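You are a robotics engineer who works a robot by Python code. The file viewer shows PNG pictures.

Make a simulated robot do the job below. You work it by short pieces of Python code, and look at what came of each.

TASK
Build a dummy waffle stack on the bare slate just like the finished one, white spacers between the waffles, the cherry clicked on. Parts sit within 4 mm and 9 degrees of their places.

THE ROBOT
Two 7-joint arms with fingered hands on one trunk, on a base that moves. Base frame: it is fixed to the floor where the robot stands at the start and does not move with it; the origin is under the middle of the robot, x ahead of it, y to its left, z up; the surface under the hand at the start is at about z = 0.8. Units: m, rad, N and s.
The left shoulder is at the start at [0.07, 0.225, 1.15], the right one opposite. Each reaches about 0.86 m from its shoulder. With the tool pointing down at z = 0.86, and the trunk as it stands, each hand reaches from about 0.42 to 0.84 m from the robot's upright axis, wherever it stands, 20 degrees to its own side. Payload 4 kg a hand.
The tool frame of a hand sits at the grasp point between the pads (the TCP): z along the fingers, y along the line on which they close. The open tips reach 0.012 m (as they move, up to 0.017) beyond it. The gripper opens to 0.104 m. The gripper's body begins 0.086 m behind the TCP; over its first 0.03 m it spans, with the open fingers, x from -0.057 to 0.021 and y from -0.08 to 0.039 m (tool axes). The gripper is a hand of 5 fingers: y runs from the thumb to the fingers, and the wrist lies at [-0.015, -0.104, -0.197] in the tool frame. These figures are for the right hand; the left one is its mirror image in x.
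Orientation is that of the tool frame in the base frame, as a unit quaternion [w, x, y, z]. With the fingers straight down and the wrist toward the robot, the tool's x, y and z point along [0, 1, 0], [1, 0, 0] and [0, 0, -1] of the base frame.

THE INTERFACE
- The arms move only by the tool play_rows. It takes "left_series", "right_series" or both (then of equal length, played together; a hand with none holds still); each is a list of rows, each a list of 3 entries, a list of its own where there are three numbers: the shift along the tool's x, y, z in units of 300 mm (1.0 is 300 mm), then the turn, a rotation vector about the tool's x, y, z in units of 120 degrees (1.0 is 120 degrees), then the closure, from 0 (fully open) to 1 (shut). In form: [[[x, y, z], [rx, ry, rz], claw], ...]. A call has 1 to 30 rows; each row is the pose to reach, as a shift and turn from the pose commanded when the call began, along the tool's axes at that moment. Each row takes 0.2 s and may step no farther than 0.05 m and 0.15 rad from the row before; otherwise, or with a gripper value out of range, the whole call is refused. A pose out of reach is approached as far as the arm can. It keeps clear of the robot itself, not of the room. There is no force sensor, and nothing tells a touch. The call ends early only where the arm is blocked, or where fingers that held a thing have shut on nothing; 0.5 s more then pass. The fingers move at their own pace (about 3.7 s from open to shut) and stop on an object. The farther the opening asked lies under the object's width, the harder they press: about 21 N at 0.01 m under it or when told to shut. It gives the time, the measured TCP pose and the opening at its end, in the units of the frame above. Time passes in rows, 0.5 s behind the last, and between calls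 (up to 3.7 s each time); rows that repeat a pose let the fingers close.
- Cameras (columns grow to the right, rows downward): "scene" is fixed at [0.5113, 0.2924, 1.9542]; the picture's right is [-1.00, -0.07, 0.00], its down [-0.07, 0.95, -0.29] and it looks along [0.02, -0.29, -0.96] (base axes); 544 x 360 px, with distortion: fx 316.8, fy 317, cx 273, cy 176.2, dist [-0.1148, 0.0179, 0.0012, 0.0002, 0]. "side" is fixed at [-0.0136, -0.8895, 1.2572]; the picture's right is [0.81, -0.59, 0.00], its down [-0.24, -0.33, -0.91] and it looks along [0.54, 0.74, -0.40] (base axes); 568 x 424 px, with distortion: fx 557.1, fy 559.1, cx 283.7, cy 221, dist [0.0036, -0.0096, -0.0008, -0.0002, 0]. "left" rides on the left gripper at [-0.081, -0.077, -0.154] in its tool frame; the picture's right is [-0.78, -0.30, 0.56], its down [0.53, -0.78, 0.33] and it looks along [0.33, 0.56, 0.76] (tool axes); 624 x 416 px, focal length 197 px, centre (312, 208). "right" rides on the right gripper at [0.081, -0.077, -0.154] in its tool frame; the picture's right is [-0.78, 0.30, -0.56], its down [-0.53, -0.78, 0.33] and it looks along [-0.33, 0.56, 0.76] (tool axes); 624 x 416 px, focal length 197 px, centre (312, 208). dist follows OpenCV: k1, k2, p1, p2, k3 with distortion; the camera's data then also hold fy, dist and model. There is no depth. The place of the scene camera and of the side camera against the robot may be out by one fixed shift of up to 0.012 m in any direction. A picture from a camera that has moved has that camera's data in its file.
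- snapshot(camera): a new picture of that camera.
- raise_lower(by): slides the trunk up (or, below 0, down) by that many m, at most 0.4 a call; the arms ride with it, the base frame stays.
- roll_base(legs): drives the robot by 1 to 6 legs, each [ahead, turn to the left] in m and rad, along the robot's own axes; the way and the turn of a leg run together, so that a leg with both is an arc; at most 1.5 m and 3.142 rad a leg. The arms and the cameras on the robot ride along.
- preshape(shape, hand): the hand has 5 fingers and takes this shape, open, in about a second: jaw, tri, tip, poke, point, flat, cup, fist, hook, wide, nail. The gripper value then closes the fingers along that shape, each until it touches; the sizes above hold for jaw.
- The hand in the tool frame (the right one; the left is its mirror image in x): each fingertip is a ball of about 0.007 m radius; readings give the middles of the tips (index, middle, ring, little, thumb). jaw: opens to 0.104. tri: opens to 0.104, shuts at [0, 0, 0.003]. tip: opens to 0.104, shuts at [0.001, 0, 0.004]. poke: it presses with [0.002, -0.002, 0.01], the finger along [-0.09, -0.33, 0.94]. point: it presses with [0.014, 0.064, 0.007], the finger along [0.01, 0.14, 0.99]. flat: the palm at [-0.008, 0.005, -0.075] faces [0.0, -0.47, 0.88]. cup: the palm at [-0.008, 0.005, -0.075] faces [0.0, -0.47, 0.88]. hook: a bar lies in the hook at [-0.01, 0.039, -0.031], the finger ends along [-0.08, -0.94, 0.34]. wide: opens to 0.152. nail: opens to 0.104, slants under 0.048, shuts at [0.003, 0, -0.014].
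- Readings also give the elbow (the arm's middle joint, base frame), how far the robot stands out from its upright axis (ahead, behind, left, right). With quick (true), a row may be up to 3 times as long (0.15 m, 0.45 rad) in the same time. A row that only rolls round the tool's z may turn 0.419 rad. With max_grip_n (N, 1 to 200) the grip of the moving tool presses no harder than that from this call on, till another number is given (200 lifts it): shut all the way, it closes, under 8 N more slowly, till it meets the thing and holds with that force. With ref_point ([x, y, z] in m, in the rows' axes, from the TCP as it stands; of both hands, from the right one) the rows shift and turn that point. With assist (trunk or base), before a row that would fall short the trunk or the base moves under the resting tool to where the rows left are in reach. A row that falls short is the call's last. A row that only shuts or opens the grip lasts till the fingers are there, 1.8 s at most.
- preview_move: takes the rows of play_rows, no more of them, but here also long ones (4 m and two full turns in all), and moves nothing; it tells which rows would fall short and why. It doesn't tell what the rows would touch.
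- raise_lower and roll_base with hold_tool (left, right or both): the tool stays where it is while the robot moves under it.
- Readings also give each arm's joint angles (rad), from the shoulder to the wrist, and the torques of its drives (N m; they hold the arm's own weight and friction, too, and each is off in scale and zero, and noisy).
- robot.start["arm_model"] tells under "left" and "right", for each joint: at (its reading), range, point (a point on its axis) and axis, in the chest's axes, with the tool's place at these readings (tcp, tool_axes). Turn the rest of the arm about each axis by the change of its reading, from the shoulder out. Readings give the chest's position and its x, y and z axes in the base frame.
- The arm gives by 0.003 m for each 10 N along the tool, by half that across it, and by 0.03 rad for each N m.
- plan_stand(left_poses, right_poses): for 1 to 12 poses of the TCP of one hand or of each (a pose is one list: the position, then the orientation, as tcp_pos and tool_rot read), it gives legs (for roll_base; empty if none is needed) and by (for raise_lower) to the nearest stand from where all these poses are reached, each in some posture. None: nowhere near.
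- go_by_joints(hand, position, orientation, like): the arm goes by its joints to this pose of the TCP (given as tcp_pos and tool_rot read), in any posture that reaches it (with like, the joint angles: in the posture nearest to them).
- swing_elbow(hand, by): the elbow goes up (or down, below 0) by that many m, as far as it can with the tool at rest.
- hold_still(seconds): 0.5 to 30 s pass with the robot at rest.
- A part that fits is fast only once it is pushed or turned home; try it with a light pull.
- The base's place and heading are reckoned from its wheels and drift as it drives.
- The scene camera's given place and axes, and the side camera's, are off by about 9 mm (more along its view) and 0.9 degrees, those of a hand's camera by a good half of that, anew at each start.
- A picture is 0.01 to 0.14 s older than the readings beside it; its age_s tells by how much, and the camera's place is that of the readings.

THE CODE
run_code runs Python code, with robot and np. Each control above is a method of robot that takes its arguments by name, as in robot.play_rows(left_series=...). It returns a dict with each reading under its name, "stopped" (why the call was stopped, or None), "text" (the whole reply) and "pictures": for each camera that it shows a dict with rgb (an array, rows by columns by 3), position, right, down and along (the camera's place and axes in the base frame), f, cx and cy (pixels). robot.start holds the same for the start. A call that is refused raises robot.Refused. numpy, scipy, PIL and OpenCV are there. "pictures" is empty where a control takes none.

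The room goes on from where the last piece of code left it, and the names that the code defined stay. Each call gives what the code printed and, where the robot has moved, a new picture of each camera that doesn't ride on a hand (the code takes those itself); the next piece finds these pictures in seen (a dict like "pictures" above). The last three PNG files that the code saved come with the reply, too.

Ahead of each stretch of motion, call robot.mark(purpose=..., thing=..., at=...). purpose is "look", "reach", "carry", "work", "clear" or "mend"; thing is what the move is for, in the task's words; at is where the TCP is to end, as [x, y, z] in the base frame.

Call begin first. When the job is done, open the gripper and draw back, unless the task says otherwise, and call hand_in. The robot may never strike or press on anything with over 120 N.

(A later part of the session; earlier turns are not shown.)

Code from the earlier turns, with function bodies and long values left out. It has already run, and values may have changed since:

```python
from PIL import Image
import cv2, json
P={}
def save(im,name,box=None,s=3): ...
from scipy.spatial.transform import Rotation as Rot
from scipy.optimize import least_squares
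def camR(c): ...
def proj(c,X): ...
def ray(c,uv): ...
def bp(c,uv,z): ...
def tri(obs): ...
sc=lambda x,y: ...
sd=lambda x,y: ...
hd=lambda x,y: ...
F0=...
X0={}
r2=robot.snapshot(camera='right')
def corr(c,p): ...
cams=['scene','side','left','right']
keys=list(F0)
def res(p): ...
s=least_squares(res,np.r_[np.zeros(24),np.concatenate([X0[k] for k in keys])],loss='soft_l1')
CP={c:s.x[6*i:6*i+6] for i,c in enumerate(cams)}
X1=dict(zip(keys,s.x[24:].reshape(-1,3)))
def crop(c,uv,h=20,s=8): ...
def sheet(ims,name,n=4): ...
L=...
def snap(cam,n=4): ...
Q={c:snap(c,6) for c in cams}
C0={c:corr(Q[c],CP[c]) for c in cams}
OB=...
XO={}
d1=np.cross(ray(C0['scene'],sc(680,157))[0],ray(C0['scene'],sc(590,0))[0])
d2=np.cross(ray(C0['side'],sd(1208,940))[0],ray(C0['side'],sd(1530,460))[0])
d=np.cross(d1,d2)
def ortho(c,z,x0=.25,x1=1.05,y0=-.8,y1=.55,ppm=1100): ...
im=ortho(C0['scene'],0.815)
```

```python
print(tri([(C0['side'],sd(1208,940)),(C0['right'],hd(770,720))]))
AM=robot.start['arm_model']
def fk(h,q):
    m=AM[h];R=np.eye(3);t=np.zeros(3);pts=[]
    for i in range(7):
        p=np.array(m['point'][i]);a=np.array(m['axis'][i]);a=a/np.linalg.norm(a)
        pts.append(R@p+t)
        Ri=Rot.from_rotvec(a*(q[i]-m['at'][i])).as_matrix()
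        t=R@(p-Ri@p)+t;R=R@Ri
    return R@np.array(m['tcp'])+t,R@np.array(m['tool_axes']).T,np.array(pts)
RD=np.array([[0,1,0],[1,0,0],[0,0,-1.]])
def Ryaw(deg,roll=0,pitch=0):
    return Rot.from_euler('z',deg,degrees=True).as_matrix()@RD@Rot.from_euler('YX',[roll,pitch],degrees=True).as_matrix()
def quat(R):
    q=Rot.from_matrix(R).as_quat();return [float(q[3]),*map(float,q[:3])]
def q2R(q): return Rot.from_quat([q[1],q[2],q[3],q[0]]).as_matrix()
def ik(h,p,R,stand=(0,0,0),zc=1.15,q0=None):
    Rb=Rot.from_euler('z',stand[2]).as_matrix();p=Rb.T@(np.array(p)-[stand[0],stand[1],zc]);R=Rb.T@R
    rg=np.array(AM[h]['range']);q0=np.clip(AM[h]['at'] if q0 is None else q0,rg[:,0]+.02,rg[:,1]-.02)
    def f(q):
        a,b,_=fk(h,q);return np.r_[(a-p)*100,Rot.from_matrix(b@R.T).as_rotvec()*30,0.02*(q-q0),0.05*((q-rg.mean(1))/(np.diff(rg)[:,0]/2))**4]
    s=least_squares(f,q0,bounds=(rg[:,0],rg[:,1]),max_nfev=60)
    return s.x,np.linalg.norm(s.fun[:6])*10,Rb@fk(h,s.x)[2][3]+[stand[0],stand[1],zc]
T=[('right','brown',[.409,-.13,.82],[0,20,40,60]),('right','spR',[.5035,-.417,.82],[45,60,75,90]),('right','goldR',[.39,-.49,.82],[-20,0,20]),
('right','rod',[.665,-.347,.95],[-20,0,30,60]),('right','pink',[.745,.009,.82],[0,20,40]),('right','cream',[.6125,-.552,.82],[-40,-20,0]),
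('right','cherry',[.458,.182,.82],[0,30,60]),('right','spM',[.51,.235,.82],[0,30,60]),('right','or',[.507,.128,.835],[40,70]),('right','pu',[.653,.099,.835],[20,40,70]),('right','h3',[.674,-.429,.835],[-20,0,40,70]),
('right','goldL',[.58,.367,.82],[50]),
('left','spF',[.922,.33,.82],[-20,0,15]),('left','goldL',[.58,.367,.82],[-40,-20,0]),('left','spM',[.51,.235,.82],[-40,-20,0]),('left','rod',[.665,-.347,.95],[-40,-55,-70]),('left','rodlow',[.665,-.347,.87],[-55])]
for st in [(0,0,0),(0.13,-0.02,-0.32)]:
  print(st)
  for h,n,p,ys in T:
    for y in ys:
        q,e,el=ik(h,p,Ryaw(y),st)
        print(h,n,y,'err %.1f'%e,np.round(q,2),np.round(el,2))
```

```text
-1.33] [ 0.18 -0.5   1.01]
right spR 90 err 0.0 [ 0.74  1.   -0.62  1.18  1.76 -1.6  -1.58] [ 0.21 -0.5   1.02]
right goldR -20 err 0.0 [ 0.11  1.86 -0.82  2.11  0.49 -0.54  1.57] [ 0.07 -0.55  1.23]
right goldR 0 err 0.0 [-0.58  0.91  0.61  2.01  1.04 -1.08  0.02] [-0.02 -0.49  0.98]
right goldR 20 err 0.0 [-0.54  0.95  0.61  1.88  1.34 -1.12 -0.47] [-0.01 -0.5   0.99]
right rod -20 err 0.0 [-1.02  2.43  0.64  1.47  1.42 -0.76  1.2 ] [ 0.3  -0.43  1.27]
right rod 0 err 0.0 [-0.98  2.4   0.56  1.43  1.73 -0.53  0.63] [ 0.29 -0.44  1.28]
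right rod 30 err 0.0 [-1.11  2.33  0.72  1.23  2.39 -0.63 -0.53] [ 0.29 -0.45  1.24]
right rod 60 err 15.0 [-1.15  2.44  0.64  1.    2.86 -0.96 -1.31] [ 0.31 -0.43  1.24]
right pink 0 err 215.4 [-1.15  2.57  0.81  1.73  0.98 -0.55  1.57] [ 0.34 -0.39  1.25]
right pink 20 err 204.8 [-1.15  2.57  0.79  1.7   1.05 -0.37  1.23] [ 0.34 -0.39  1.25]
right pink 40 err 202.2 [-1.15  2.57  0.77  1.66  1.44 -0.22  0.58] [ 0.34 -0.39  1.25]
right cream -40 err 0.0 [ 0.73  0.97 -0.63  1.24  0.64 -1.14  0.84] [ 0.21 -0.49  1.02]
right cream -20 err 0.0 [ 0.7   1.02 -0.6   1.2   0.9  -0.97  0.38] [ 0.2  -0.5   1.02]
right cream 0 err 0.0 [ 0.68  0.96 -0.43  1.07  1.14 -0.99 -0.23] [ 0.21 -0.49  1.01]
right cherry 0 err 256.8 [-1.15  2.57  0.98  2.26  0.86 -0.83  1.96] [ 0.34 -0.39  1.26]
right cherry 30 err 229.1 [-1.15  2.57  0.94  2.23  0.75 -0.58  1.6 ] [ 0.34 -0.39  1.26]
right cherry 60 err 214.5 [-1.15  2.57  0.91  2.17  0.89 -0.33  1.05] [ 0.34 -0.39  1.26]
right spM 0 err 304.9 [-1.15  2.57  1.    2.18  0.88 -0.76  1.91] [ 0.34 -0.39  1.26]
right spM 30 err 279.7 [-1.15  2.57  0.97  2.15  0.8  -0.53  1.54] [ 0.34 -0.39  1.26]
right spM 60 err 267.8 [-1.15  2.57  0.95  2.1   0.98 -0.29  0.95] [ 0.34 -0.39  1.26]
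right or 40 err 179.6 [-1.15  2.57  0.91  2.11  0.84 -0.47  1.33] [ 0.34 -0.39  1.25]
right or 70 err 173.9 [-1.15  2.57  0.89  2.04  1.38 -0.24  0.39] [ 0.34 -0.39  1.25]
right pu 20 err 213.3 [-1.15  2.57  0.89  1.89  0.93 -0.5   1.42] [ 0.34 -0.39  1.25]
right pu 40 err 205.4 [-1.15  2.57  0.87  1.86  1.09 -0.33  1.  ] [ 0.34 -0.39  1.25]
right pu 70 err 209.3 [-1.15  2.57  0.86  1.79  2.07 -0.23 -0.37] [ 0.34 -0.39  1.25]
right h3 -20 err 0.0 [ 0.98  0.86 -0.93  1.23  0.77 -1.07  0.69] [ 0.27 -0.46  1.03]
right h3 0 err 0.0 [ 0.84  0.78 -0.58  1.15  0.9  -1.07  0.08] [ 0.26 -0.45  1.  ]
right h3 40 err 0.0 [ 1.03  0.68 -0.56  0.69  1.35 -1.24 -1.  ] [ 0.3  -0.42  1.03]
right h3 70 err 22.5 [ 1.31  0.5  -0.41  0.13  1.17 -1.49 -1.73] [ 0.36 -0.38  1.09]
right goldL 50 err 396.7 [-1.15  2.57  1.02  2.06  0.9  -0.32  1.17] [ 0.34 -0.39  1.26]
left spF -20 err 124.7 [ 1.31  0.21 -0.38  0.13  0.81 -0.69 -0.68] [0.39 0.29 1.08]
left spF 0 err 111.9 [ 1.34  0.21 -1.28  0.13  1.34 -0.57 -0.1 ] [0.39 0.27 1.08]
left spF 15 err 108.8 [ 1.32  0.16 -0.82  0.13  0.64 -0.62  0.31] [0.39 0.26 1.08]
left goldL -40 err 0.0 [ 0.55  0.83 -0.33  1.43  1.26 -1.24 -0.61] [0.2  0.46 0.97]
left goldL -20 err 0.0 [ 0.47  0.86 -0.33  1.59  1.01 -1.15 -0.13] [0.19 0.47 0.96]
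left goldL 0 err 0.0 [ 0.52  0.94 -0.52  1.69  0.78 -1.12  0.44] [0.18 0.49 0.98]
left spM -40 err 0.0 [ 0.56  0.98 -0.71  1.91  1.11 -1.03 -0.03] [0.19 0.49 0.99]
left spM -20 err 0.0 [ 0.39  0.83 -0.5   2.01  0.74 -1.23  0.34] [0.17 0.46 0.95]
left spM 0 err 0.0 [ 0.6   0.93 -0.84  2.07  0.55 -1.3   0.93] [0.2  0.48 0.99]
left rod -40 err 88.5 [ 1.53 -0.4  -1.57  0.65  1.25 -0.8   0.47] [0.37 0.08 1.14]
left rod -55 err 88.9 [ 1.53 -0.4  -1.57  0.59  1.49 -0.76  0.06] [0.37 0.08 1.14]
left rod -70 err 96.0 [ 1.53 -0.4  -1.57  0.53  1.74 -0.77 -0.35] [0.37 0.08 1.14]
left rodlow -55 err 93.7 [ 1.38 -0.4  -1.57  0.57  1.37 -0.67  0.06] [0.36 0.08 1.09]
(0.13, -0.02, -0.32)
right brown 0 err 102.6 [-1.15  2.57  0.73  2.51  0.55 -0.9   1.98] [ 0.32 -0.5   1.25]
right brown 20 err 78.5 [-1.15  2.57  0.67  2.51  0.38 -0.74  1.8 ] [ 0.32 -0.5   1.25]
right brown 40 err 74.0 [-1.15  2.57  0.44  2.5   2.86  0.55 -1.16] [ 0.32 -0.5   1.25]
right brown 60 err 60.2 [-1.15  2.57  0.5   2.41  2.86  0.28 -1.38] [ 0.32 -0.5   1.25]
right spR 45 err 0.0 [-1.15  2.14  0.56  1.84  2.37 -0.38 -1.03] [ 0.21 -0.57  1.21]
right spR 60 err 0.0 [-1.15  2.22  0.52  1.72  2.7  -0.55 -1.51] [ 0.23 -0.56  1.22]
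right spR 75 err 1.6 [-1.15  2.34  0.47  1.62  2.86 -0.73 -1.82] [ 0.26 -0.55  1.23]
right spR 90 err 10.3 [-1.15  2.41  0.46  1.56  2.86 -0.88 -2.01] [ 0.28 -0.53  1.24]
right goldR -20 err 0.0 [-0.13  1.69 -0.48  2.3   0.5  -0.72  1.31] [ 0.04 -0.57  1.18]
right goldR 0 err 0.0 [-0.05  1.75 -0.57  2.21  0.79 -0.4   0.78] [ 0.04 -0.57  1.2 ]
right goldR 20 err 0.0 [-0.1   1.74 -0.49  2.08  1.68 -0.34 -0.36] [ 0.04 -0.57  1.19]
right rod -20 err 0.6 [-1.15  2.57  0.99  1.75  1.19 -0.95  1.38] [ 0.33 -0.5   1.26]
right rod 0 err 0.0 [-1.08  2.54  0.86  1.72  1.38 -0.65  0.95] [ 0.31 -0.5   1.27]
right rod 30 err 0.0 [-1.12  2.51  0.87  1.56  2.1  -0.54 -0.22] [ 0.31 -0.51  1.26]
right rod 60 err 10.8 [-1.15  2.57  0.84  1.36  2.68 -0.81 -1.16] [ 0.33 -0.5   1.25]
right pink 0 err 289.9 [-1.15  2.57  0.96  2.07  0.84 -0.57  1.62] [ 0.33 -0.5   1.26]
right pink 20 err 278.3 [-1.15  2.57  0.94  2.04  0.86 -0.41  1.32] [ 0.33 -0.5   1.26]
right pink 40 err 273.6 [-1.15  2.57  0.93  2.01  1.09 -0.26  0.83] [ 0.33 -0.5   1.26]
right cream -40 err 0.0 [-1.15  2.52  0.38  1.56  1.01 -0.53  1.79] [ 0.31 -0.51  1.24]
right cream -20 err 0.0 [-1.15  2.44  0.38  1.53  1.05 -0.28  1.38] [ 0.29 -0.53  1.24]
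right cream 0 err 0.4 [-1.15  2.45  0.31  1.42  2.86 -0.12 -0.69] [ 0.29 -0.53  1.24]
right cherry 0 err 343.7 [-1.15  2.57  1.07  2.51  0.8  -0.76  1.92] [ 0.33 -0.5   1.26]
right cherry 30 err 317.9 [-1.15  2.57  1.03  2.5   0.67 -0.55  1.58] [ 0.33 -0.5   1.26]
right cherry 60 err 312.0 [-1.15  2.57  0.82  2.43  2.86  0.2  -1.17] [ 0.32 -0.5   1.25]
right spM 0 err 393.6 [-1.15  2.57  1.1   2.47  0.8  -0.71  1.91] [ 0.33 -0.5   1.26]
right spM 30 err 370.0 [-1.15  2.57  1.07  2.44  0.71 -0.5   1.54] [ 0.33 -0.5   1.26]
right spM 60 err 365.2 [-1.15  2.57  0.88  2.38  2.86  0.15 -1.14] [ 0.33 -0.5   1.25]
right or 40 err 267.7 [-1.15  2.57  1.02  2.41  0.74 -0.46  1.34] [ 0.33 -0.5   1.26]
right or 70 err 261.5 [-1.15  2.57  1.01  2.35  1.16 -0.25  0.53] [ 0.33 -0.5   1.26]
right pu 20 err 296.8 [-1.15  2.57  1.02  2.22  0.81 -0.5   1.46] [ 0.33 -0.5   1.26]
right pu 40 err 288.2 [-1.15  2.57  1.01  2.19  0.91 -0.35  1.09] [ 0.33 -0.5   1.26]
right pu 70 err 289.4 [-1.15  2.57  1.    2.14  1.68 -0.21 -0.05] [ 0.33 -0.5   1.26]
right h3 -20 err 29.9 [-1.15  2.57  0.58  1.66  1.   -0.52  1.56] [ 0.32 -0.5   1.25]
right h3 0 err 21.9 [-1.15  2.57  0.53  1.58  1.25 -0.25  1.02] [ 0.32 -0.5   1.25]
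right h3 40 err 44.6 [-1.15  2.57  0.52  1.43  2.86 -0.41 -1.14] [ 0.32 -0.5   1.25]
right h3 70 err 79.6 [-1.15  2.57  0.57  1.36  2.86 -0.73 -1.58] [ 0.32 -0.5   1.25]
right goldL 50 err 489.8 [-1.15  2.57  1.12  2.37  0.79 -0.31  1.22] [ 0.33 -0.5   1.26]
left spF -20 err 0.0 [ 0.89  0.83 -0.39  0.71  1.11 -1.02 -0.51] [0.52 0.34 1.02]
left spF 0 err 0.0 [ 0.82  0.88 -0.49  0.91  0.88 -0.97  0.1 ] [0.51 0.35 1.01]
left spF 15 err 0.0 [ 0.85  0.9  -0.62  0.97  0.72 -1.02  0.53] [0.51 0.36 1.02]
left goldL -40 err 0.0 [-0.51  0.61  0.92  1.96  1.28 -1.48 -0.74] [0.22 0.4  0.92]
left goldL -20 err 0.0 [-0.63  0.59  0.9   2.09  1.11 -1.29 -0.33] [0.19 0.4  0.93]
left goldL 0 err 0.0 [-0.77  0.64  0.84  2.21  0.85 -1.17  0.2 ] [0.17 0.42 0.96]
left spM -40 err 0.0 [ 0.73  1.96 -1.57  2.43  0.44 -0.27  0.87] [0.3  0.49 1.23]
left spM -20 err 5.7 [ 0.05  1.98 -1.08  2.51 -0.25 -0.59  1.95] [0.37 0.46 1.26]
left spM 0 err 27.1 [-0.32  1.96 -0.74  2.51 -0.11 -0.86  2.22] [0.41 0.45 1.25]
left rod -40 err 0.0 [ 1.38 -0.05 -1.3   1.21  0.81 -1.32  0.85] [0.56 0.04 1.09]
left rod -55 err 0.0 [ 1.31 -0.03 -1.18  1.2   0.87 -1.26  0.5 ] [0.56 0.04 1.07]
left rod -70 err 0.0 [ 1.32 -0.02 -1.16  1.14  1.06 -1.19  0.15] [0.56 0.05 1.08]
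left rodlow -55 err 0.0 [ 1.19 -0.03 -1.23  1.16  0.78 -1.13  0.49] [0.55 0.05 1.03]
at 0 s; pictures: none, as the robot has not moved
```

```python
print(tri([(C0['side'],sd(1208,940)),(C0['right'],hd(770,720))]))
QN=np.array([0.8,0.7,-0.8,1.5,0.9,-1.1,0.3])
T=[('right','brown',[.409,-.13,.82],[20,50]),('right','spR',[.5035,-.417,.82],[70]),('right','goldR',[.39,-.49,.82],[0]),
('right','rod',[.665,-.347,.95],[0]),('right','pink',[.745,.009,.82],[20]),('right','cream',[.6125,-.552,.82],[-30]),
('right','cherry',[.458,.182,.82],[60]),('right','spM',[.51,.235,.82],[60]),('right','or',[.507,.128,.835],[60]),('right','pu',[.653,.099,.835],[50]),('right','h3',[.674,-.429,.835],[-10]),
('left','spF',[.922,.33,.82],[10]),('left','goldL',[.58,.367,.82],[-20]),('left','spM',[.51,.235,.82],[-40]),('left','cherry',[.458,.182,.82],[-60]),('left','or',[.507,.128,.835],[-80]),('left','rod',[.665,-.347,.96],[-55]),('left','rodlow',[.665,-.347,.87],[-55]),('left','h3',[.674,-.429,.835],[-60]),('left','h2',[.632,-.446,.835],[-65])]
for st in [(0,0,0),(0,0,0.3),(0.13,-0.02,-0.32),(0.15,0,0.0),(0.13,-0.04,-0.55)]:
  print(st)
  for h,n,p,ys in T:
    for y in ys:
        q,e,el=ik(h,p,Ryaw(y),st,q0=QN)
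        print(' ',h,n,y,'err %.0f'%e,np.round(q,2).tolist(),round(el[2],2))
```

```text
(array([ 0.4806, -0.5947,  0.812 ]), [array([ 1. , -0.5]), array([-0.4,  0.3])])
(0, 0, 0)
  right brown 20 err 0 [0.55, 0.85, -0.98, 2.35, 0.45, -1.37, 0.88] 0.96
  right brown 50 err 0 [0.58, 0.95, -0.93, 2.25, 0.88, -1.08, 0.23] 0.98
  right spR 70 err 0 [0.62, 1.12, -0.62, 1.35, 1.82, -1.31, -1.26] 1.03
  right goldR 0 err 0 [-0.37, 0.71, 0.63, 2.01, 0.94, -1.3, -0.14] 0.92
  right rod 0 err 0 [1.06, 0.82, -0.76, 1.43, 0.91, -1.32, 0.38] 1.05
  right pink 20 err 0 [1.25, -0.04, -1.23, 0.58, 0.93, -0.86, 0.3] 1.05
  right cream -30 err 0 [0.69, 0.99, -0.56, 1.23, 0.73, -1.06, 0.61] 1.01
  right cherry 60 err 0 [0.99, 0.03, -1.32, 1.55, 0.75, -1.15, 0.37] 0.97
  right spM 60 err 0 [1.1, -0.16, -1.36, 1.17, 0.88, -1.0, 0.25] 1.01
  right or 60 err 0 [1.06, 0.16, -1.28, 1.54, 0.9, -1.1, 0.24] 0.99
  right pu 50 err 0 [1.17, 0.01, -1.19, 0.94, 1.06, -0.97, -0.04] 1.03
  right h3 -10 err 0 [0.89, 0.83, -0.73, 1.2, 0.82, -1.06, 0.39] 1.01
  left spF 10 err 109 [1.32, 0.18, -0.92, 0.13, 0.82, -0.6, 0.18] 1.08
  left goldL -20 err 0 [0.54, 0.95, -0.49, 1.59, 1.09, -1.05, -0.07] 0.99
  left spM -40 err 0 [0.64, 1.02, -0.81, 1.91, 1.13, -0.98, -0.0] 1.01
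  left cherry -60 err 0 [0.63, 1.0, -0.86, 2.01, 1.27, -1.02, -0.27] 1.0
  left or -80 err 0 [0.83, 0.72, -0.9, 1.71, 1.45, -1.24, -0.67] 0.99
  left rod -55 err 89 [1.55, -0.4, -1.57, 0.59, 1.5, -0.76, 0.06] 1.14
  left rodlow -55 err 94 [1.38, -0.4, -1.57, 0.57, 1.37, -0.67, 0.06] 1.09
  left h3 -60 err 163 [1.3, -0.4, -1.57, 0.63, 1.28, -0.56, 0.05] 1.07
  left h2 -65 err 157 [1.29, -0.4, -1.57, 0.7, 1.28, -0.57, 0.03] 1.07
(0, 0, 0.3)
  right brown 20 err 9 [0.9, 1.36, -1.53, 2.51, 0.34, -1.14, 1.39] 1.1
  right brown 50 err 0 [0.45, 1.49, -1.01, 2.44, 0.69, -0.72, 0.65] 1.11
  right spR 70 err 0 [1.02, 1.71, -1.54, 1.5, 2.45, -0.94, -1.59] 1.16
  right goldR 0 err 0 [0.38, 2.15, -1.57, 2.03, 1.86, 0.25, -0.01] 1.3
  right rod 0 err 0 [0.43, 1.28, -0.2, 1.67, 1.04, -1.26, 0.46] 1.07
  right pink 20 err 0 [0.99, 0.47, -0.9, 1.16, 0.66, -1.1, 0.49] 1.0
  right cream -30 err 0 [-0.11, 0.96, 0.5, 1.41, 0.64, -1.17, 0.42] 0.97
  right cherry 60 err 0 [0.91, 0.39, -1.22, 1.84, 0.67, -1.22, 0.56] 0.96
  right spM 60 err 0 [1.11, 0.26, -1.36, 1.52, 0.81, -1.05, 0.53] 1.01
  right or 60 err 0 [0.88, 0.52, -1.08, 1.84, 0.79, -1.2, 0.37] 0.97
  right pu 50 err 0 [1.01, 0.47, -1.01, 1.37, 0.92, -1.08, 0.17] 1.0
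  right h3 -10 err 0 [0.16, 1.19, -0.1, 1.44, 0.91, -1.01, 0.47] 1.03
  left spF 10 err 169 [1.32, -0.14, -0.79, 0.13, 0.58, -0.55, 0.22] 1.08
  left goldL -20 err 0 [0.94, 0.56, -0.87, 1.29, 1.08, -1.06, -0.17] 0.99
  left spM -40 err 0 [0.87, 0.57, -0.98, 1.64, 1.1, -1.11, -0.17] 0.97
  left cherry -60 err 0 [0.86, 0.56, -1.03, 1.75, 1.25, -1.16, -0.41] 0.97
  left or -80 err 0 [1.03, 0.31, -1.1, 1.39, 1.47, -1.27, -0.81] 0.99
  left rod -55 err 183 [1.5, -0.4, -1.57, 0.95, 1.37, -0.63, 0.18] 1.13
  left rodlow -55 err 187 [1.3, -0.4, -1.57, 0.92, 1.18, -0.59, 0.16] 1.07
  left h3 -60 err 257 [1.19, -0.4, -1.57, 0.95, 1.09, -0.5, 0.12] 1.04
  left h2 -65 err 252 [1.17, -0.4, -1.57, 1.01, 1.09, -0.52, 0.07] 1.03
(0.13, -0.02, -0.32)
  right brown 20 err 0 [0.57, 0.56, -1.3, 2.49, 0.25, -1.57, 0.86] 0.91
  right brown 50 err 0 [0.65, 0.68, -1.22, 2.41, 0.69, -1.24, 0.31] 0.94
  right spR 70 err 0 [0.71, 0.98, -0.79, 1.65, 1.71, -1.31, -1.13] 1.01
  right goldR 0 err 0 [0.29, 1.69, -0.87, 2.21, 0.87, -0.46, 0.65] 1.18
  right rod 0 err 0 [1.13, 0.64, -0.97, 1.72, 0.91, -1.38, 0.56] 1.04
  right pink 20 err 0 [1.15, -0.22, -1.37, 0.98, 0.73, -1.01, 0.59] 1.03
  right cream -30 err 0 [0.74, 0.86, -0.75, 1.55, 0.65, -1.17, 0.72] 0.99
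  right cherry 60 err 0 [0.86, -0.3, -1.54, 1.63, 0.61, -1.25, 0.48] 0.95
  right spM 60 err 23 [0.98, -0.4, -1.57, 1.38, 0.73, -1.05, 0.44] 0.99
  right or 60 err 0 [0.99, -0.17, -1.47, 1.66, 0.76, -1.19, 0.39] 0.97
  right pu 50 err 0 [1.14, -0.24, -1.42, 1.18, 0.95, -1.01, 0.22] 1.02
  right h3 -10 err 0 [0.88, 0.66, -0.88, 1.53, 0.72, -1.18, 0.52] 0.99
  left spF 10 err 0 [0.84, 0.91, -0.61, 0.96, 0.79, -0.98, 0.4] 1.02
  left goldL -20 err 0 [0.12, 2.08, -1.17, 2.09, 1.92, 0.19, -0.19] 1.29
  left spM -40 err 0 [0.82, 1.96, -1.64, 2.43, 0.54, -0.29, 0.75] 1.22
  left cherry -60 err 6 [0.95, 1.91, -1.78, 2.51, 0.92, -0.31, 0.09] 1.2
  left or -80 err 0 [0.57, 1.65, -1.11, 2.39, 1.48, -0.55, -0.43] 1.16
  left rod -55 err 0 [1.41, -0.0, -1.3, 1.2, 0.99, -1.2, 0.55] 1.1
  left rodlow -55 err 0 [1.24, -0.01, -1.32, 1.16, 0.85, -1.09, 0.54] 1.05
  left h3 -60 err 0 [1.32, -0.4, -1.46, 0.43, 1.19, -0.8, 0.15] 1.08
  left h2 -65 err 0 [1.27, -0.4, -1.38, 0.55, 1.06, -0.85, 0.17] 1.06
(0.15, 0, 0.0)
  right brown 20 err 66 [0.88, 0.88, -1.77, 2.51, 0.12, -1.4, 1.41] 1.0
  right brown 50 err 43 [1.3, 1.14, -2.08, 2.51, 0.39, -0.75, 0.91] 1.1
  right spR 70 err 0 [0.85, 1.68, -1.35, 1.85, 2.24, -0.86, -1.46] 1.16
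  right goldR 0 err 0 [0.95, 2.18, -1.83, 2.23, 0.84, -0.12, 0.59] 1.25
  right rod 0 err 0 [0.72, 1.23, -0.59, 2.05, 1.02, -1.32, 0.67] 1.07
  right pink 20 err 0 [1.04, 0.32, -1.26, 1.54, 0.61, -1.21, 0.82] 1.0
  right cream -30 err 0 [-0.15, 0.93, 0.31, 1.79, 0.65, -1.24, 0.53] 0.96
  right cherry 60 err 0 [0.94, 0.02, -1.54, 1.96, 0.52, -1.35, 0.8] 0.96
  right spM 60 err 0 [0.94, -0.11, -1.45, 1.67, 0.57, -1.27, 0.64] 0.96
  right or 60 err 0 [0.89, 0.19, -1.36, 2.02, 0.61, -1.35, 0.59] 0.95
  right pu 50 err 0 [1.06, 0.24, -1.33, 1.67, 0.79, -1.14, 0.5] 1.0
  right h3 -10 err 0 [0.26, 1.16, -0.34, 1.84, 0.81, -1.09, 0.64] 1.02
  left spF 10 err 0 [1.15, 0.41, -0.87, 0.64, 0.73, -0.93, 0.35] 1.04
  left goldL -20 err 0 [0.56, 1.57, -1.02, 2.1, 1.07, -0.56, 0.4] 1.14
  left spM -40 err 0 [0.33, 1.42, -0.83, 2.39, 0.86, -0.73, 0.39] 1.09
  left cherry -60 err 0 [0.32, 1.34, -0.86, 2.48, 0.98, -0.8, 0.05] 1.07
  left or -80 err 0 [0.64, 1.01, -0.95, 2.27, 1.31, -1.08, -0.36] 1.01
  left rod -55 err 30 [1.57, -0.4, -1.57, 0.93, 1.29, -0.93, 0.47] 1.15
  left rodlow -55 err 32 [1.35, -0.4, -1.57, 0.91, 1.08, -0.86, 0.47] 1.09
  left h3 -60 err 104 [1.24, -0.4, -1.57, 0.9, 1.0, -0.71, 0.4] 1.06
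  left h2 -65 err 107 [1.22, -0.4, -1.57, 0.98, 0.98, -0.72, 0.38] 1.05
(0.13, -0.04, -0.55)
  right brown 20 err 0 [0.71, 0.32, -1.43, 2.32, 0.34, -1.53, 0.8] 0.91
  right brown 50 err 0 [0.78, 0.4, -1.36, 2.24, 0.76, -1.26, 0.23] 0.93
  right spR 70 err 0 [0.93, 0.63, -0.99, 1.48, 1.63, -1.38, -1.12] 0.99
  right goldR 0 err 0 [0.52, 1.19, -0.82, 2.13, 0.96, -0.9, 0.33] 1.04
  right rod 0 err 0 [1.29, 0.31, -1.18, 1.49, 0.94, -1.28, 0.54] 1.07
  right pink 20 err 46 [1.21, -0.4, -1.57, 0.94, 0.86, -0.85, 0.6] 1.05
  right cream -30 err 0 [0.92, 0.5, -0.9, 1.36, 0.58, -1.19, 0.64] 0.98
  right cherry 60 err 37 [0.68, -0.4, -1.57, 1.58, 0.57, -1.18, 0.25] 0.92
  right spM 60 err 91 [0.72, -0.4, -1.57, 1.48, 0.6, -1.0, 0.21] 0.93
  right or 60 err 11 [0.99, -0.4, -1.57, 1.48, 0.85, -1.09, 0.26] 0.99
  right pu 50 err 46 [1.17, -0.4, -1.57, 1.15, 1.06, -0.84, 0.17] 1.04
  right h3 -10 err 0 [1.07, 0.33, -1.1, 1.3, 0.74, -1.11, 0.5] 1.0
  left spF 10 err 0 [0.27, 1.27, -0.27, 1.1, 1.04, -0.86, 0.46] 1.06
  left goldL -20 err 0 [0.59, 2.22, -1.83, 2.02, 1.2, 0.28, 0.41] 1.3
  left spM -40 err 0 [0.97, 2.32, -2.01, 2.39, 0.78, -0.04, 0.38] 1.26
  left cherry -60 err 0 [0.83, 2.26, -2.0, 2.5, 0.78, 0.02, 0.1] 1.28
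  left or -80 err 0 [0.15, 2.11, -1.19, 2.44, 0.63, 0.13, 0.39] 1.3
  left rod -55 err 0 [1.27, 0.37, -1.12, 1.57, 0.87, -1.38, 0.65] 1.06
  left rodlow -55 err 0 [1.09, 0.36, -1.13, 1.53, 0.73, -1.25, 0.63] 1.01
  left h3 -60 err 0 [1.14, 0.12, -1.2, 1.1, 0.78, -1.05, 0.45] 1.02
  left h2 -65 err 0 [1.11, 0.07, -1.18, 1.15, 0.76, -1.08, 0.42] 1.01
at 0 s; pictures: none, as the robot has not moved
```

```python
def pose(p,y): return list(map(float,p))+quat(Ryaw(y))
RP={'brown':([.409,-.13,.82],40),'spR':([.5035,-.417,.82],70),'goldR':([.39,-.49,.82],0),'rod':([.665,-.347,.96],10),'pink':([.745,.009,.82],20),'cream':([.6125,-.552,.82],-30),
'cherry':([.458,.182,.82],55),'cherryUp':([.458,.182,.92],55),'or':([.507,.128,.835],55),'pu':([.653,.099,.835],45),'puUp':([.653,.099,.93],45),'h3':([.674,-.429,.835],0)}
LP={'spF':([.922,.33,.82],10),'spFup':([.922,.33,.92],10),'goldL':([.58,.367,.82],-20),'spM':([.51,.235,.82],-50),'rod':([.665,-.347,.96],-55),'rodlow':([.665,-.347,.87],-55)}
print(robot.plan_stand(left_poses=[pose(*v) for v in LP.values()],right_poses=[pose(*v) for v in RP.values()]))
S=dict(robot.start)
def cur(h): return np.array(S[h+'_tcp_pos']),q2R(S[h+'_tool_rot'])
def row(p0,R0,p,R,g):
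    return [list(map(float,R0.T@(np.array(p)-p0)/0.3)),list(map(float,Rot.from_matrix(R0.T@R).as_rotvec()/np.radians(120))),float(g)]
def pv(h,p,y,st=(0,0,0)):
    Rb=Rot.from_euler('z',st[2]).as_matrix();p=Rb.T@(np.array(p)-[st[0],st[1],0]);R=Rb.T@Ryaw(y)
    p0,R0=cur(h)
    return robot.preview_move(**{h+'_series':[row(p0,R0,p,R,0)]})
for st in [(0,0,0),(0.11,-0.015,-0.27)]:
    for h,D in [('right',RP),('left',LP)]:
        for k,v in D.items(): print(st,h,k,pv(h,*v,st)['text'][:330].replace('\n',' | '))
```

```text
e last pose; with assist the robot looks for a place from which the rows are in reach) | right fingertips at the last pose, as now bent (base frame): [[0.691, 0.145, 0.831], 
(0, 0, 0) right puUp right hand would fall short: row 1 (row 1: joint 1, 2 at its end (1 is at the shoulder); short by 0.197 m and 0.279 rad; another posture of the arm reaches the last pose; with assist the robot looks for a place from which the rows are in reach) | right fingertips at the last pose, as now bent (base frame): [[0.691, 0.145, 0.926], 
(0, 0, 0) right h3 right hand would fall short: row 1 (row 1: joint 1 at its end (1 is at the shoulder); short by 0.018 m and 0.0 rad; another posture of the arm reaches the last pose; with assist the robot looks for a place from which the rows are in reach) | right fingertips at the last pose, as now bent (base frame): [[0.734, -0.422, 0.832], [0.7
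(0, 0, 0) left spF left hand would fall short: row 1 (row 1: the arm is stretched; short by 0.139 m and 0.052 rad; no clear posture reaches the last pose from here; it does with the base 0.2 m ahead and 0.0 to the left; with assist the robot looks for a place from which the rows are in reach) | left fingertips at the last pose, as now bent (base fra
(0, 0, 0) left spFup left hand would fall short: row 1 (row 1: the arm is stretched; short by 0.124 m and 0.035 rad; no clear posture reaches the last pose from here; it does with the base 0.2 m ahead and 0.0 to the left; with assist the robot looks for a place from which the rows are in reach) | left fingertips at the last pose, as now bent (base fra
(0, 0, 0) left goldL every row is in reach | left fingertips at the last pose, as now bent (base frame): [[0.632, 0.341, 0.817], [0.639, 0.357, 0.816], [0.646, 0.373, 0.82], [0.648, 0.388, 0.839], [0.524, 0.387, 0.818]]
(0, 0, 0) left spM every row is in reach | left fingertips at the last pose, as now bent (base frame): [[0.542, 0.186, 0.817], [0.556, 0.197, 0.816], [0.57, 0.207, 0.82], [0.579, 0.219, 0.839], [0.472, 0.28, 0.818]]
(0, 0, 0) left rod left hand would fall short: row 1 (row 1: the arm would meet the robot's body; short by 0.114 m and 0.227 rad; no clear posture reaches the last pose from here; with assist the robot looks for a place from which the rows are in reach) | left fingertips at the last pose, as now bent (base frame): [[0.693, -0.398, 0.956], [0.708, -0
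(0, 0, 0) left rodlow left hand would fall short: row 1 (row 1: the arm would meet the robot's body; short by 0.12 m and 0.227 rad; no clear posture reaches the last pose from here; with assist the robot looks for a place from which the rows are in reach) | left fingertips at the last pose, as now bent (base frame): [[0.693, -0.398, 0.866], [0.708, -0.
(0.11, -0.015, -0.27) right brown right hand would fall short: row 1 (row 1: joint 4 at its end (1 is at the shoulder); short by 0.24 m and 0.506 rad; another posture of the arm reaches the last pose; with assist the robot looks for a place from which the rows are in reach) | right fingertips at the last pose, as now bent (base frame): [[0.348, 0.021, 0.816], [0.3
(0.11, -0.015, -0.27) right spR every row is in reach | right fingertips at the last pose, as now bent (base frame): [[0.486, -0.224, 0.816], [0.504, -0.224, 0.815], [0.52, -0.225, 0.819], [0.535, -0.228, 0.838], [0.483, -0.341, 0.817]]
(0.11, -0.015, -0.27) right goldR every row is in reach | right fingertips at the last pose, as now bent (base frame): [[0.452, -0.361, 0.816], [0.458, -0.377, 0.815], [0.462, -0.394, 0.819], [0.464, -0.409, 0.838], [0.341, -0.398, 0.817]]
(0.11, -0.015, -0.27) right rod every row is in reach | right fingertips at the last pose, as now bent (base frame): [[0.674, -0.141, 0.956], [0.682, -0.156, 0.956], [0.69, -0.171, 0.96], [0.694, -0.185, 0.979], [0.571, -0.196, 0.957]]
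(0.11, -0.015, -0.27) right pink right hand would fall short: row 1 (row 1: joint 1, 2 at its end (1 is at the shoulder); short by 0.306 m and 0.279 rad; the last pose is in reach with the trunk moved by 0.05 m; with assist the robot looks for a place from which the rows are in reach) | right fingertips at the last pose, as now bent (base frame): [[0.651, 0.232, 
(0.11, -0.015, -0.27) right cream every row is in reach | right fingertips at the last pose, as now bent (base frame): [[0.687, -0.392, 0.817], [0.683, -0.408, 0.816], [0.679, -0.425, 0.82], [0.673, -0.439, 0.839], [0.572, -0.368, 0.818]]
(0.11, -0.015, -0.27) right cherry right hand would fall short: row 1 (row 1: joint 1, 2 at its end (1 is at the shoulder); short by 0.351 m and 0.593 rad; another posture of the arm reaches the last pose; with assist the robot looks for a place from which the rows are in reach) | right fingertips at the last pose, as now bent (base frame): [[0.298, 0.34, 0.815], [
(0.11, -0.015, -0.27) right cherryUp right hand would fall short: row 1 (row 1: joint 1, 2 at its end (1 is at the shoulder); short by 0.32 m and 0.576 rad; another posture of the arm reaches the last pose; with assist the robot looks for a place from which the rows are in reach) | right fingertips at the last pose, as now bent (base frame): [[0.297, 0.34, 0.915], [0
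(0.11, -0.015, -0.27) right or right hand would fall short: row 1 (row 1: joint 1, 2 at its end (1 is at the shoulder); short by 0.297 m and 0.541 rad; another posture of the arm reaches the last pose; with assist the robot looks for a place from which the rows are in reach) | right fingertips at the last pose, as now bent (base frame): [[0.359, 0.301, 0.83], [
(0.11, -0.015, -0.27) right pu right hand would fall short: row 1 (row 1: joint 1, 2 at its end (1 is at the shoulder); short by 0.319 m and 0.506 rad; the last pose is in reach with the trunk moved by 0.1 m; with assist the robot looks for a place from which the rows are in reach) | right fingertips at the last pose, as now bent (base frame): [[0.517, 0.309, 0
(0.11, -0.015, -0.27) right puUp right hand would fall short: row 1 (row 1: joint 1, 2 at its end (1 is at the shoulder); short by 0.29 m and 0.471 rad; the last pose is in reach with the trunk moved by -0.15 m; with assist the robot looks for a place from which the rows are in reach) | right fingertips at the last pose, as now bent (base frame): [[0.517, 0.309, 
(0.11, -0.015, -0.27) right h3 right hand would fall short: row 1 (row 1: joint 1, 2 at its end (1 is at the shoulder); short by 0.019 m and 0.017 rad; another posture of the arm reaches the last pose; with assist the robot looks for a place from which the rows are in reach) | right fingertips at the last pose, as now bent (base frame): [[0.71, -0.227, 0.832], 
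(0.11, -0.015, -0.27) left spF every row is in reach | left fingertips at the last pose, as now bent (base frame): [[0.745, 0.568, 0.817], [0.739, 0.584, 0.816], [0.732, 0.6, 0.82], [0.723, 0.612, 0.839], [0.637, 0.523, 0.818]]
(0.11, -0.015, -0.27) left spFup every row is in reach | left fingertips at the last pose, as now bent (base frame): [[0.745, 0.568, 0.917], [0.739, 0.584, 0.916], [0.732, 0.6, 0.92], [0.723, 0.612, 0.939], [0.637, 0.523, 0.918]]
(0.11, -0.015, -0.27) left goldL every row is in reach | left fingertips at the last pose, as now bent (base frame): [[0.408, 0.483, 0.817], [0.41, 0.5, 0.816], [0.413, 0.516, 0.82], [0.411, 0.532, 0.839], [0.292, 0.498, 0.818]]
(0.11, -0.015, -0.27) left spM every row is in reach | left fingertips at the last pose, as now bent (base frame): [[0.363, 0.309, 0.817], [0.373, 0.323, 0.816], [0.384, 0.336, 0.82], [0.39, 0.35, 0.839], [0.27, 0.381, 0.818]]
(0.11, -0.015, -0.27) left rod every row is in reach | left fingertips at the last pose, as now bent (base frame): [[0.664, -0.214, 0.956], [0.676, -0.201, 0.955], [0.687, -0.189, 0.959], [0.695, -0.175, 0.978], [0.578, -0.135, 0.958]]
(0.11, -0.015, -0.27) left rodlow every row is in reach | left fingertips at the last pose, as now bent (base frame): [[0.664, -0.214, 0.866], [0.676, -0.201, 0.865], [0.687, -0.189, 0.869], [0.695, -0.175, 0.888], [0.578, -0.135, 0.868]]
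at 0 s; pictures: scene, side
```

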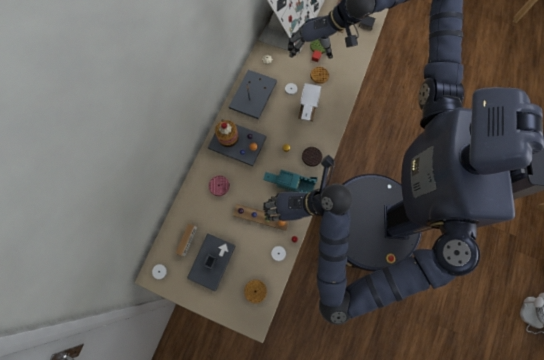

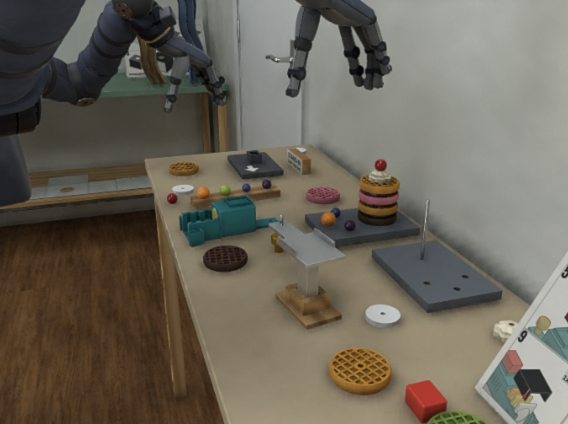

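```python
r=robot.plan_stand(left_poses=[pose(*v) for v in LP.values()],right_poses=[pose(*v) for v in RP.values()]);print(r['text'])
for st in [(0,0,0)]:
    for h,D in [('right',RP)]:
        for k,v in D.items(): print(st,h,k,pv(h,*v,st)['text'].split('\n')[0][:260])
r=pv('right',*RP['spR']);print(r)
for st in [(0.11,-0.015,-0.27),(0.13,0.0,-0.2),(0.14,-0.01,-0.15)]:
  for k,v in {'cherry':([.458,.182,.82],-70),'cherryUp':([.458,.182,.96],-70),'pink':([.745,.009,.82],-30),**LP}.items(): print(st,k,pv('left',*v,st)['text'].split('\n')[0][:200])
```

```text
legs: [[0.375, 0.0], [0.0, -0.524]]
by: 0.2
(0, 0, 0) right brown every row is in reach
(0, 0, 0) right spR every row is in reach
(0, 0, 0) right goldR every row is in reach
(0, 0, 0) right rod every row is in reach
(0, 0, 0) right pink right hand would fall short: row 1 (row 1: joint 1, 2 at its end (1 is at the shoulder); short by 0.229 m and 0.14 rad; another posture of the arm reaches the last pose; with assist the robot looks for a place from which the rows are in reach)
(0, 0, 0) right cream every row is in reach
(0, 0, 0) right cherry right hand would fall short: row 1 (row 1: joint 1, 2 at its end (1 is at the shoulder); short by 0.254 m and 0.384 rad; the last pose is in reach with the trunk moved by 0.05 m; with assist the robot looks for a place from which the rows are in reach)
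(0, 0, 0) right cherryUp right hand would fall short: row 1 (row 1: joint 1, 2 at its end (1 is at the shoulder); short by 0.216 m and 0.349 rad; the last pose is in reach with the trunk moved by 0.15 m; with assist the robot looks for a place from which the rows are in reach)
(0, 0, 0) right or right hand would fall short: row 1 (row 1: joint 1, 2 at its end (1 is at the shoulder); short by 0.202 m and 0.332 rad; another posture of the arm reaches the last pose; with assist the robot looks for a place from which the rows are in reach)
(0, 0, 0) right pu right hand would fall short: row 1 (row 1: joint 1, 2 at its end (1 is at the shoulder); short by 0.231 m and 0.314 rad; another posture of the arm reaches the last pose; with assist the robot looks for a place from which the rows are in reach)
(0, 0, 0) right puUp right hand would fall short: row 1 (row 1: joint 1, 2 at its end (1 is at the shoulder); short by 0.197 m and 0.279 rad; another posture of the arm reaches the last pose; with assist the robot looks for a place from which the rows are in reach)
(0, 0, 0) right h3 right hand would fall short: row 1 (row 1: joint 1 at its end (1 is at the shoulder); short by 0.018 m and 0.0 rad; another posture of the arm reaches the last pose; with assist the robot looks for a place from which the rows are in reach)
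{'stopped': None, 'text': 'every row is in reach\nright fingertips at the last pose, as now bent (base frame): [[0.519, -0.36, 0.816], [0.536, -0.365, 0.816], [0.551, -0.371, 0.82], [0.565, -0.378, 0.839], [0.485, -0.472, 0.818]]', 'every row is in reach': '', 'right fingertips at the last pose, as now bent (base frame)': [[0.519, -0.36, 0.816], [0.536, -0.365, 0.816], [0.551, -0.371, 0.82], [0.565, -0.378, 0.839], [0.485, -0.472, 0.818]], 'pictures': {}}
(0.11, -0.015, -0.27) cherry left hand would fall short: row 1 (row 1: joint 4 at its end (1 is at the shoulder); short by 0.172 m and 0.471 rad; another posture of the arm reaches the last pose; with assist the robot looks for a
(0.11, -0.015, -0.27) cherryUp left hand would fall short: row 1 (row 1: joint 4 at its end (1 is at the shoulder); short by 0.137 m and 0.454 rad; the last pose is in reach with the trunk moved by -0.1 m; with assist the robot loo
(0.11, -0.015, -0.27) pink every row is in reach
(0.11, -0.015, -0.27) spF every row is in reach
(0.11, -0.015, -0.27) spFup every row is in reach
(0.11, -0.015, -0.27) goldL every row is in reach
(0.11, -0.015, -0.27) spM every row is in reach
(0.11, -0.015, -0.27) rod every row is in reach
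(0.11, -0.015, -0.27) rodlow every row is in reach
(0.13, 0.0, -0.2) cherry left hand would fall short: row 1 (row 1: joint 4 at its end (1 is at the shoulder); short by 0.157 m and 0.489 rad; another posture of the arm reaches the last pose; with assist the robot looks for a
(0.13, 0.0, -0.2) cherryUp left hand would fall short: row 1 (row 1: joint 4 at its end (1 is at the shoulder); short by 0.123 m and 0.489 rad; the last pose is in reach with the trunk moved by -0.15 m; with assist the robot lo
(0.13, 0.0, -0.2) pink every row is in reach
(0.13, 0.0, -0.2) spF every row is in reach
(0.13, 0.0, -0.2) spFup every row is in reach
(0.13, 0.0, -0.2) goldL every row is in reach
(0.13, 0.0, -0.2) spM every row is in reach
(0.13, 0.0, -0.2) rod every row is in reach
(0.13, 0.0, -0.2) rodlow every row is in reach
(0.14, -0.01, -0.15) cherry left hand would fall short: row 1 (row 1: joint 4 at its end (1 is at the shoulder); short by 0.15 m and 0.489 rad; another posture of the arm reaches the last pose; with assist the robot looks for a 
(0.14, -0.01, -0.15) cherryUp left hand would fall short: row 1 (row 1: joint 4 at its end (1 is at the shoulder); short by 0.117 m and 0.489 rad; the last pose is in reach with the trunk moved by -0.1 m; with assist the robot loo
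(0.14, -0.01, -0.15) pink every row is in reach
(0.14, -0.01, -0.15) spF every row is in reach
(0.14, -0.01, -0.15) spFup every row is in reach
(0.14, -0.01, -0.15) goldL every row is in reach
(0.14, -0.01, -0.15) spM every row is in reach
(0.14, -0.01, -0.15) rod every row is in reach
(0.14, -0.01, -0.15) rodlow every row is in reach
at 0 s; pictures: scene, side
```

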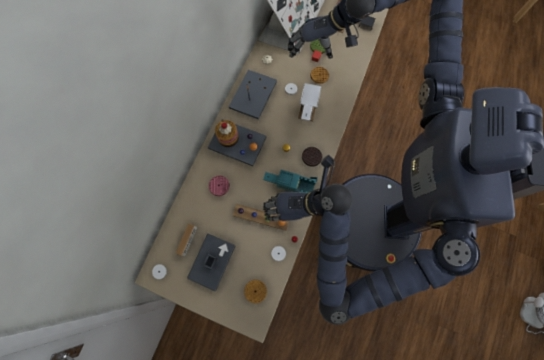

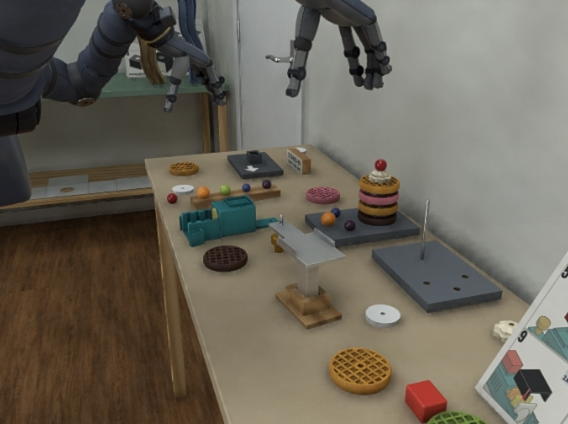

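```python
def rect(c,X,h=0.05,n=340):
    return ortho(c,X[2],X[0]-h,X[0]+h+1e-9,X[1]-h,X[1]+h+1e-9,n/(2*h))[:n,:n]
top0=np.array([.7292,-.1773,.8249+.080])
ims=[rect(C0[c],top0) for c in cams]+[rect(C0[c],X1[k]) for k,c in [('brown','right'),('goldR','right'),('goldR','side'),('pink','right'),('pink','left'),('pink','scene'),('goldL','scene'),('goldL','side'),('spR','right'),('spR','scene'),('spM','scene'),('spF','scene')]]
sheet(ims,'a.png')
```

```text
at 0 s; pictures: a.png
```

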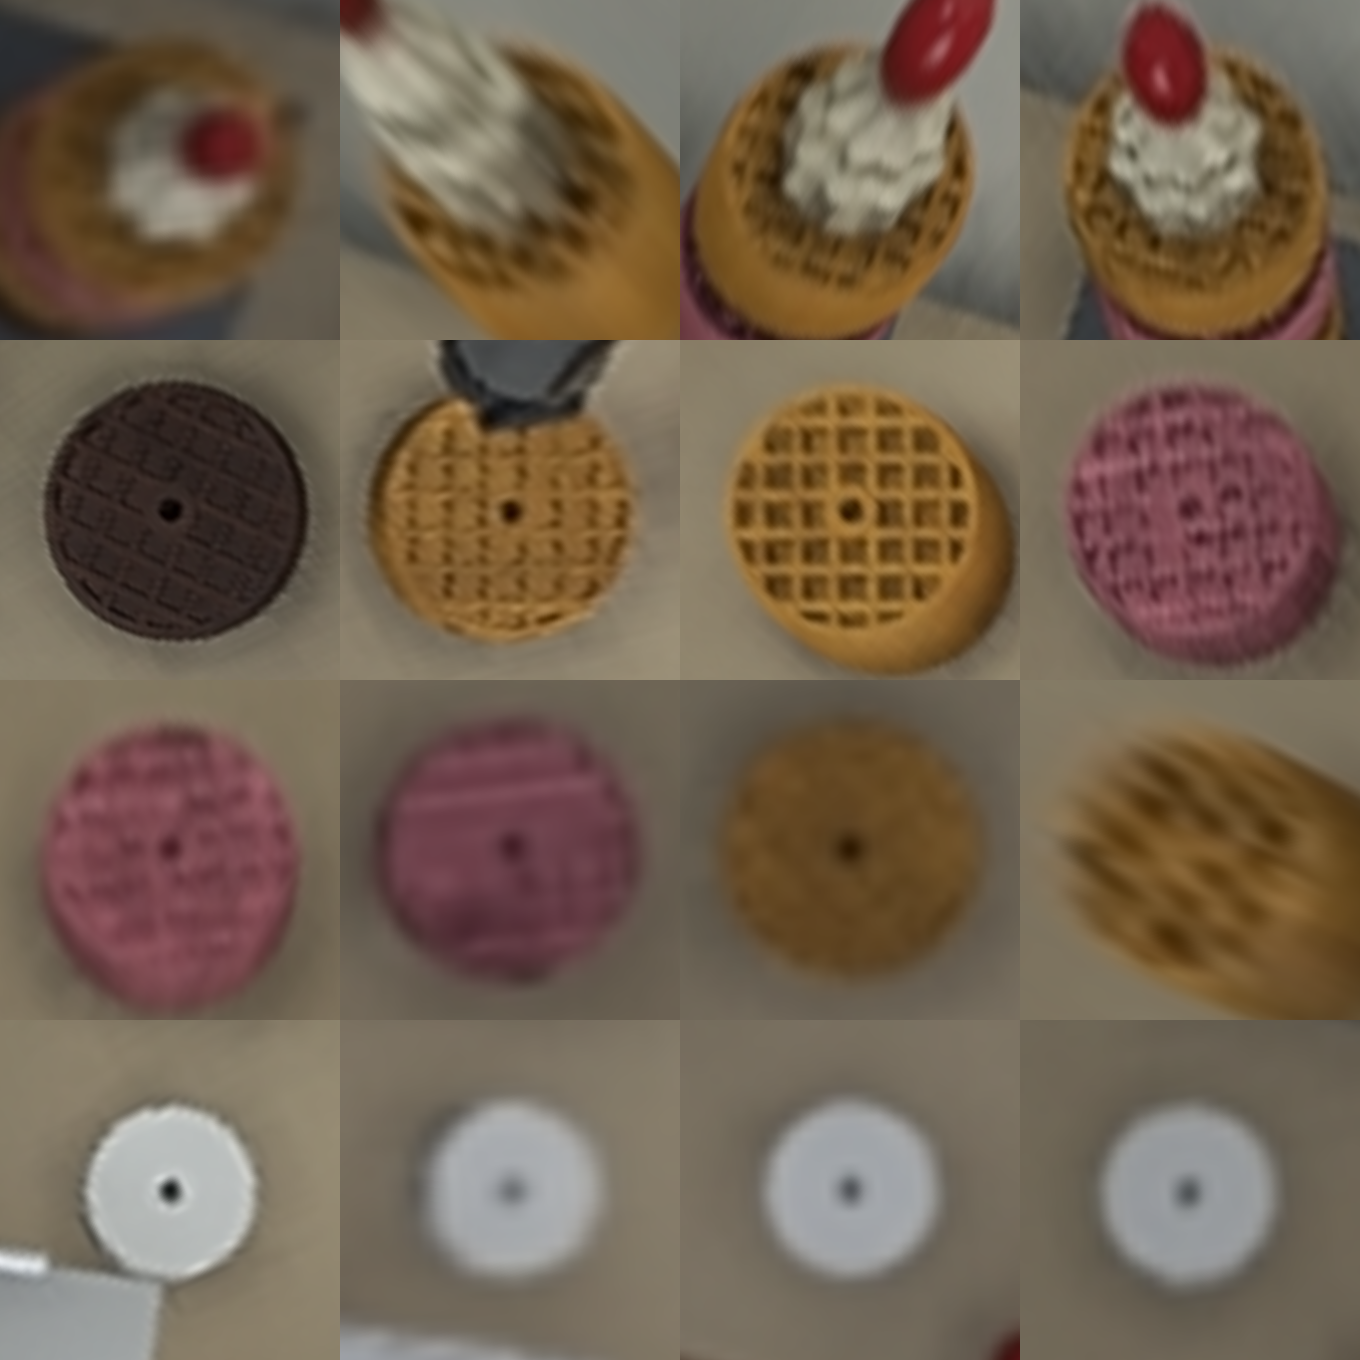

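```python
from scipy.ndimage import map_coordinates, gaussian_filter
def samp(c,X,order=3):
    uv=proj(c,X); im=c['rgb'].astype(float)
    return np.stack([map_coordinates(im[...,k],[uv[:,1],uv[:,0]],order=order,mode='nearest') for k in range(3)],1)
def gridang(c,X,r0=0.007,r1=0.033,gold=False):
    g=np.arange(-r1,r1,0.0005);x,y=[a.ravel() for a in np.meshgrid(g,g)];r=np.hypot(x,y);m=(r>r0)&(r<r1);x,y=x[m],y[m]
    v=samp(c,X+np.stack([x,y,0*x],1),1)
    if gold: m=v[:,2]<0.5*v[:,0];x,y,v=x[m],y[m],v[m]
    v=v.sum(1);v=v-v.mean();out=[]
    A=np.arange(-63,27,1.)
    for a in np.radians(A):
        s=0
        for b in (a,a+np.pi/2):
            for k in (1,2): s+=abs(np.mean(v*np.exp(2j*np.pi*k*(x*np.cos(b)+y*np.sin(b))/0.011)))**2
        out.append(s)
    out=np.array(out);return A[out.argmax()],round(out.max()/np.median(out),1)
for c in cams: print('model',c,gridang(C0[c],top0,0.02,0.033,True))
for k,c in [('brown','right'),('goldR','right'),('goldR','side'),('pink','right'),('pink','left'),('pink','side'),('goldL','scene'),('goldL','side')]: print(k,c,gridang(C0[c],X1[k]))
print('slate',np.degrees(np.arctan2(*(X1['m4']-X1['m1'])[1::-1])),np.degrees(np.arctan2(*(X1['s1']-X1['s2'])[1::-1])))
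for y in (0,15,30):
  for z in (.82,.88,.92,.96):
    q,e,el=ik('right',[.409,-.13,z],Ryaw(y),q0=QN);print(y,z,round(e),q.round(2),el.round(2))
```

```text
model scene (np.float64(-18.0), np.float64(3.5))
model side (np.float64(-20.0), np.float64(6.6))
model left (np.float64(-18.0), np.float64(10.8))
model right (np.float64(-20.0), np.float64(7.4))
brown right (np.float64(-26.0), np.float64(72.1))
goldR right (np.float64(0.0), np.float64(28.4))
goldR side (np.float64(0.0), np.float64(130.0))
pink right (np.float64(8.0), np.float64(42.9))
pink left (np.float64(8.0), np.float64(10.9))
pink side (np.float64(10.0), np.float64(24.8))
goldL scene (np.float64(-48.0), np.float64(4.7))
goldL side (np.float64(-44.0), np.float64(40.5))
slate -18.228363144673484 71.14408760866611
0 0.82 0 [ 0.66  0.77 -1.15  2.36  0.3  -1.64  1.28] [ 0.23 -0.44  0.96]
0 0.88 0 [ 1.07  0.82 -1.36  2.44  0.57 -1.68  1.47] [ 0.28 -0.45  1.04]
0 0.92 0 [ 1.24  0.82 -1.38  2.47  0.74 -1.71  1.52] [ 0.3  -0.45  1.08]
0 0.96 0 [ 1.31  0.8  -1.28  2.47  0.89 -1.78  1.5 ] [ 0.31 -0.45  1.09]
15 0.82 0 [ 0.56  0.83 -1.01  2.36  0.4  -1.44  0.97] [ 0.2  -0.46  0.96]
15 0.88 0 [ 0.86  0.88 -1.12  2.44  0.61 -1.52  1.09] [ 0.25 -0.47  1.01]
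15 0.92 0 [ 1.02  0.88 -1.12  2.47  0.76 -1.58  1.13] [ 0.26 -0.47  1.04]
15 0.96 0 [ 1.15  0.87 -1.09  2.47  0.91 -1.63  1.15] [ 0.28 -0.47  1.07]
30 0.82 0 [ 0.54  0.89 -0.95  2.33  0.57 -1.25  0.68] [ 0.19 -0.47  0.97]
30 0.88 0 [ 0.71  0.91 -0.92  2.41  0.74 -1.38  0.72] [ 0.22 -0.48  0.99]
30 0.92 0 [ 0.88  0.93 -0.95  2.43  0.88 -1.43  0.78] [ 0.24 -0.48  1.03]
30 0.96 0 [ 1.03  0.93 -0.94  2.44  1.01 -1.49  0.81] [ 0.26 -0.48  1.05]
at 0 s; pictures: none, as the robot has not moved
```

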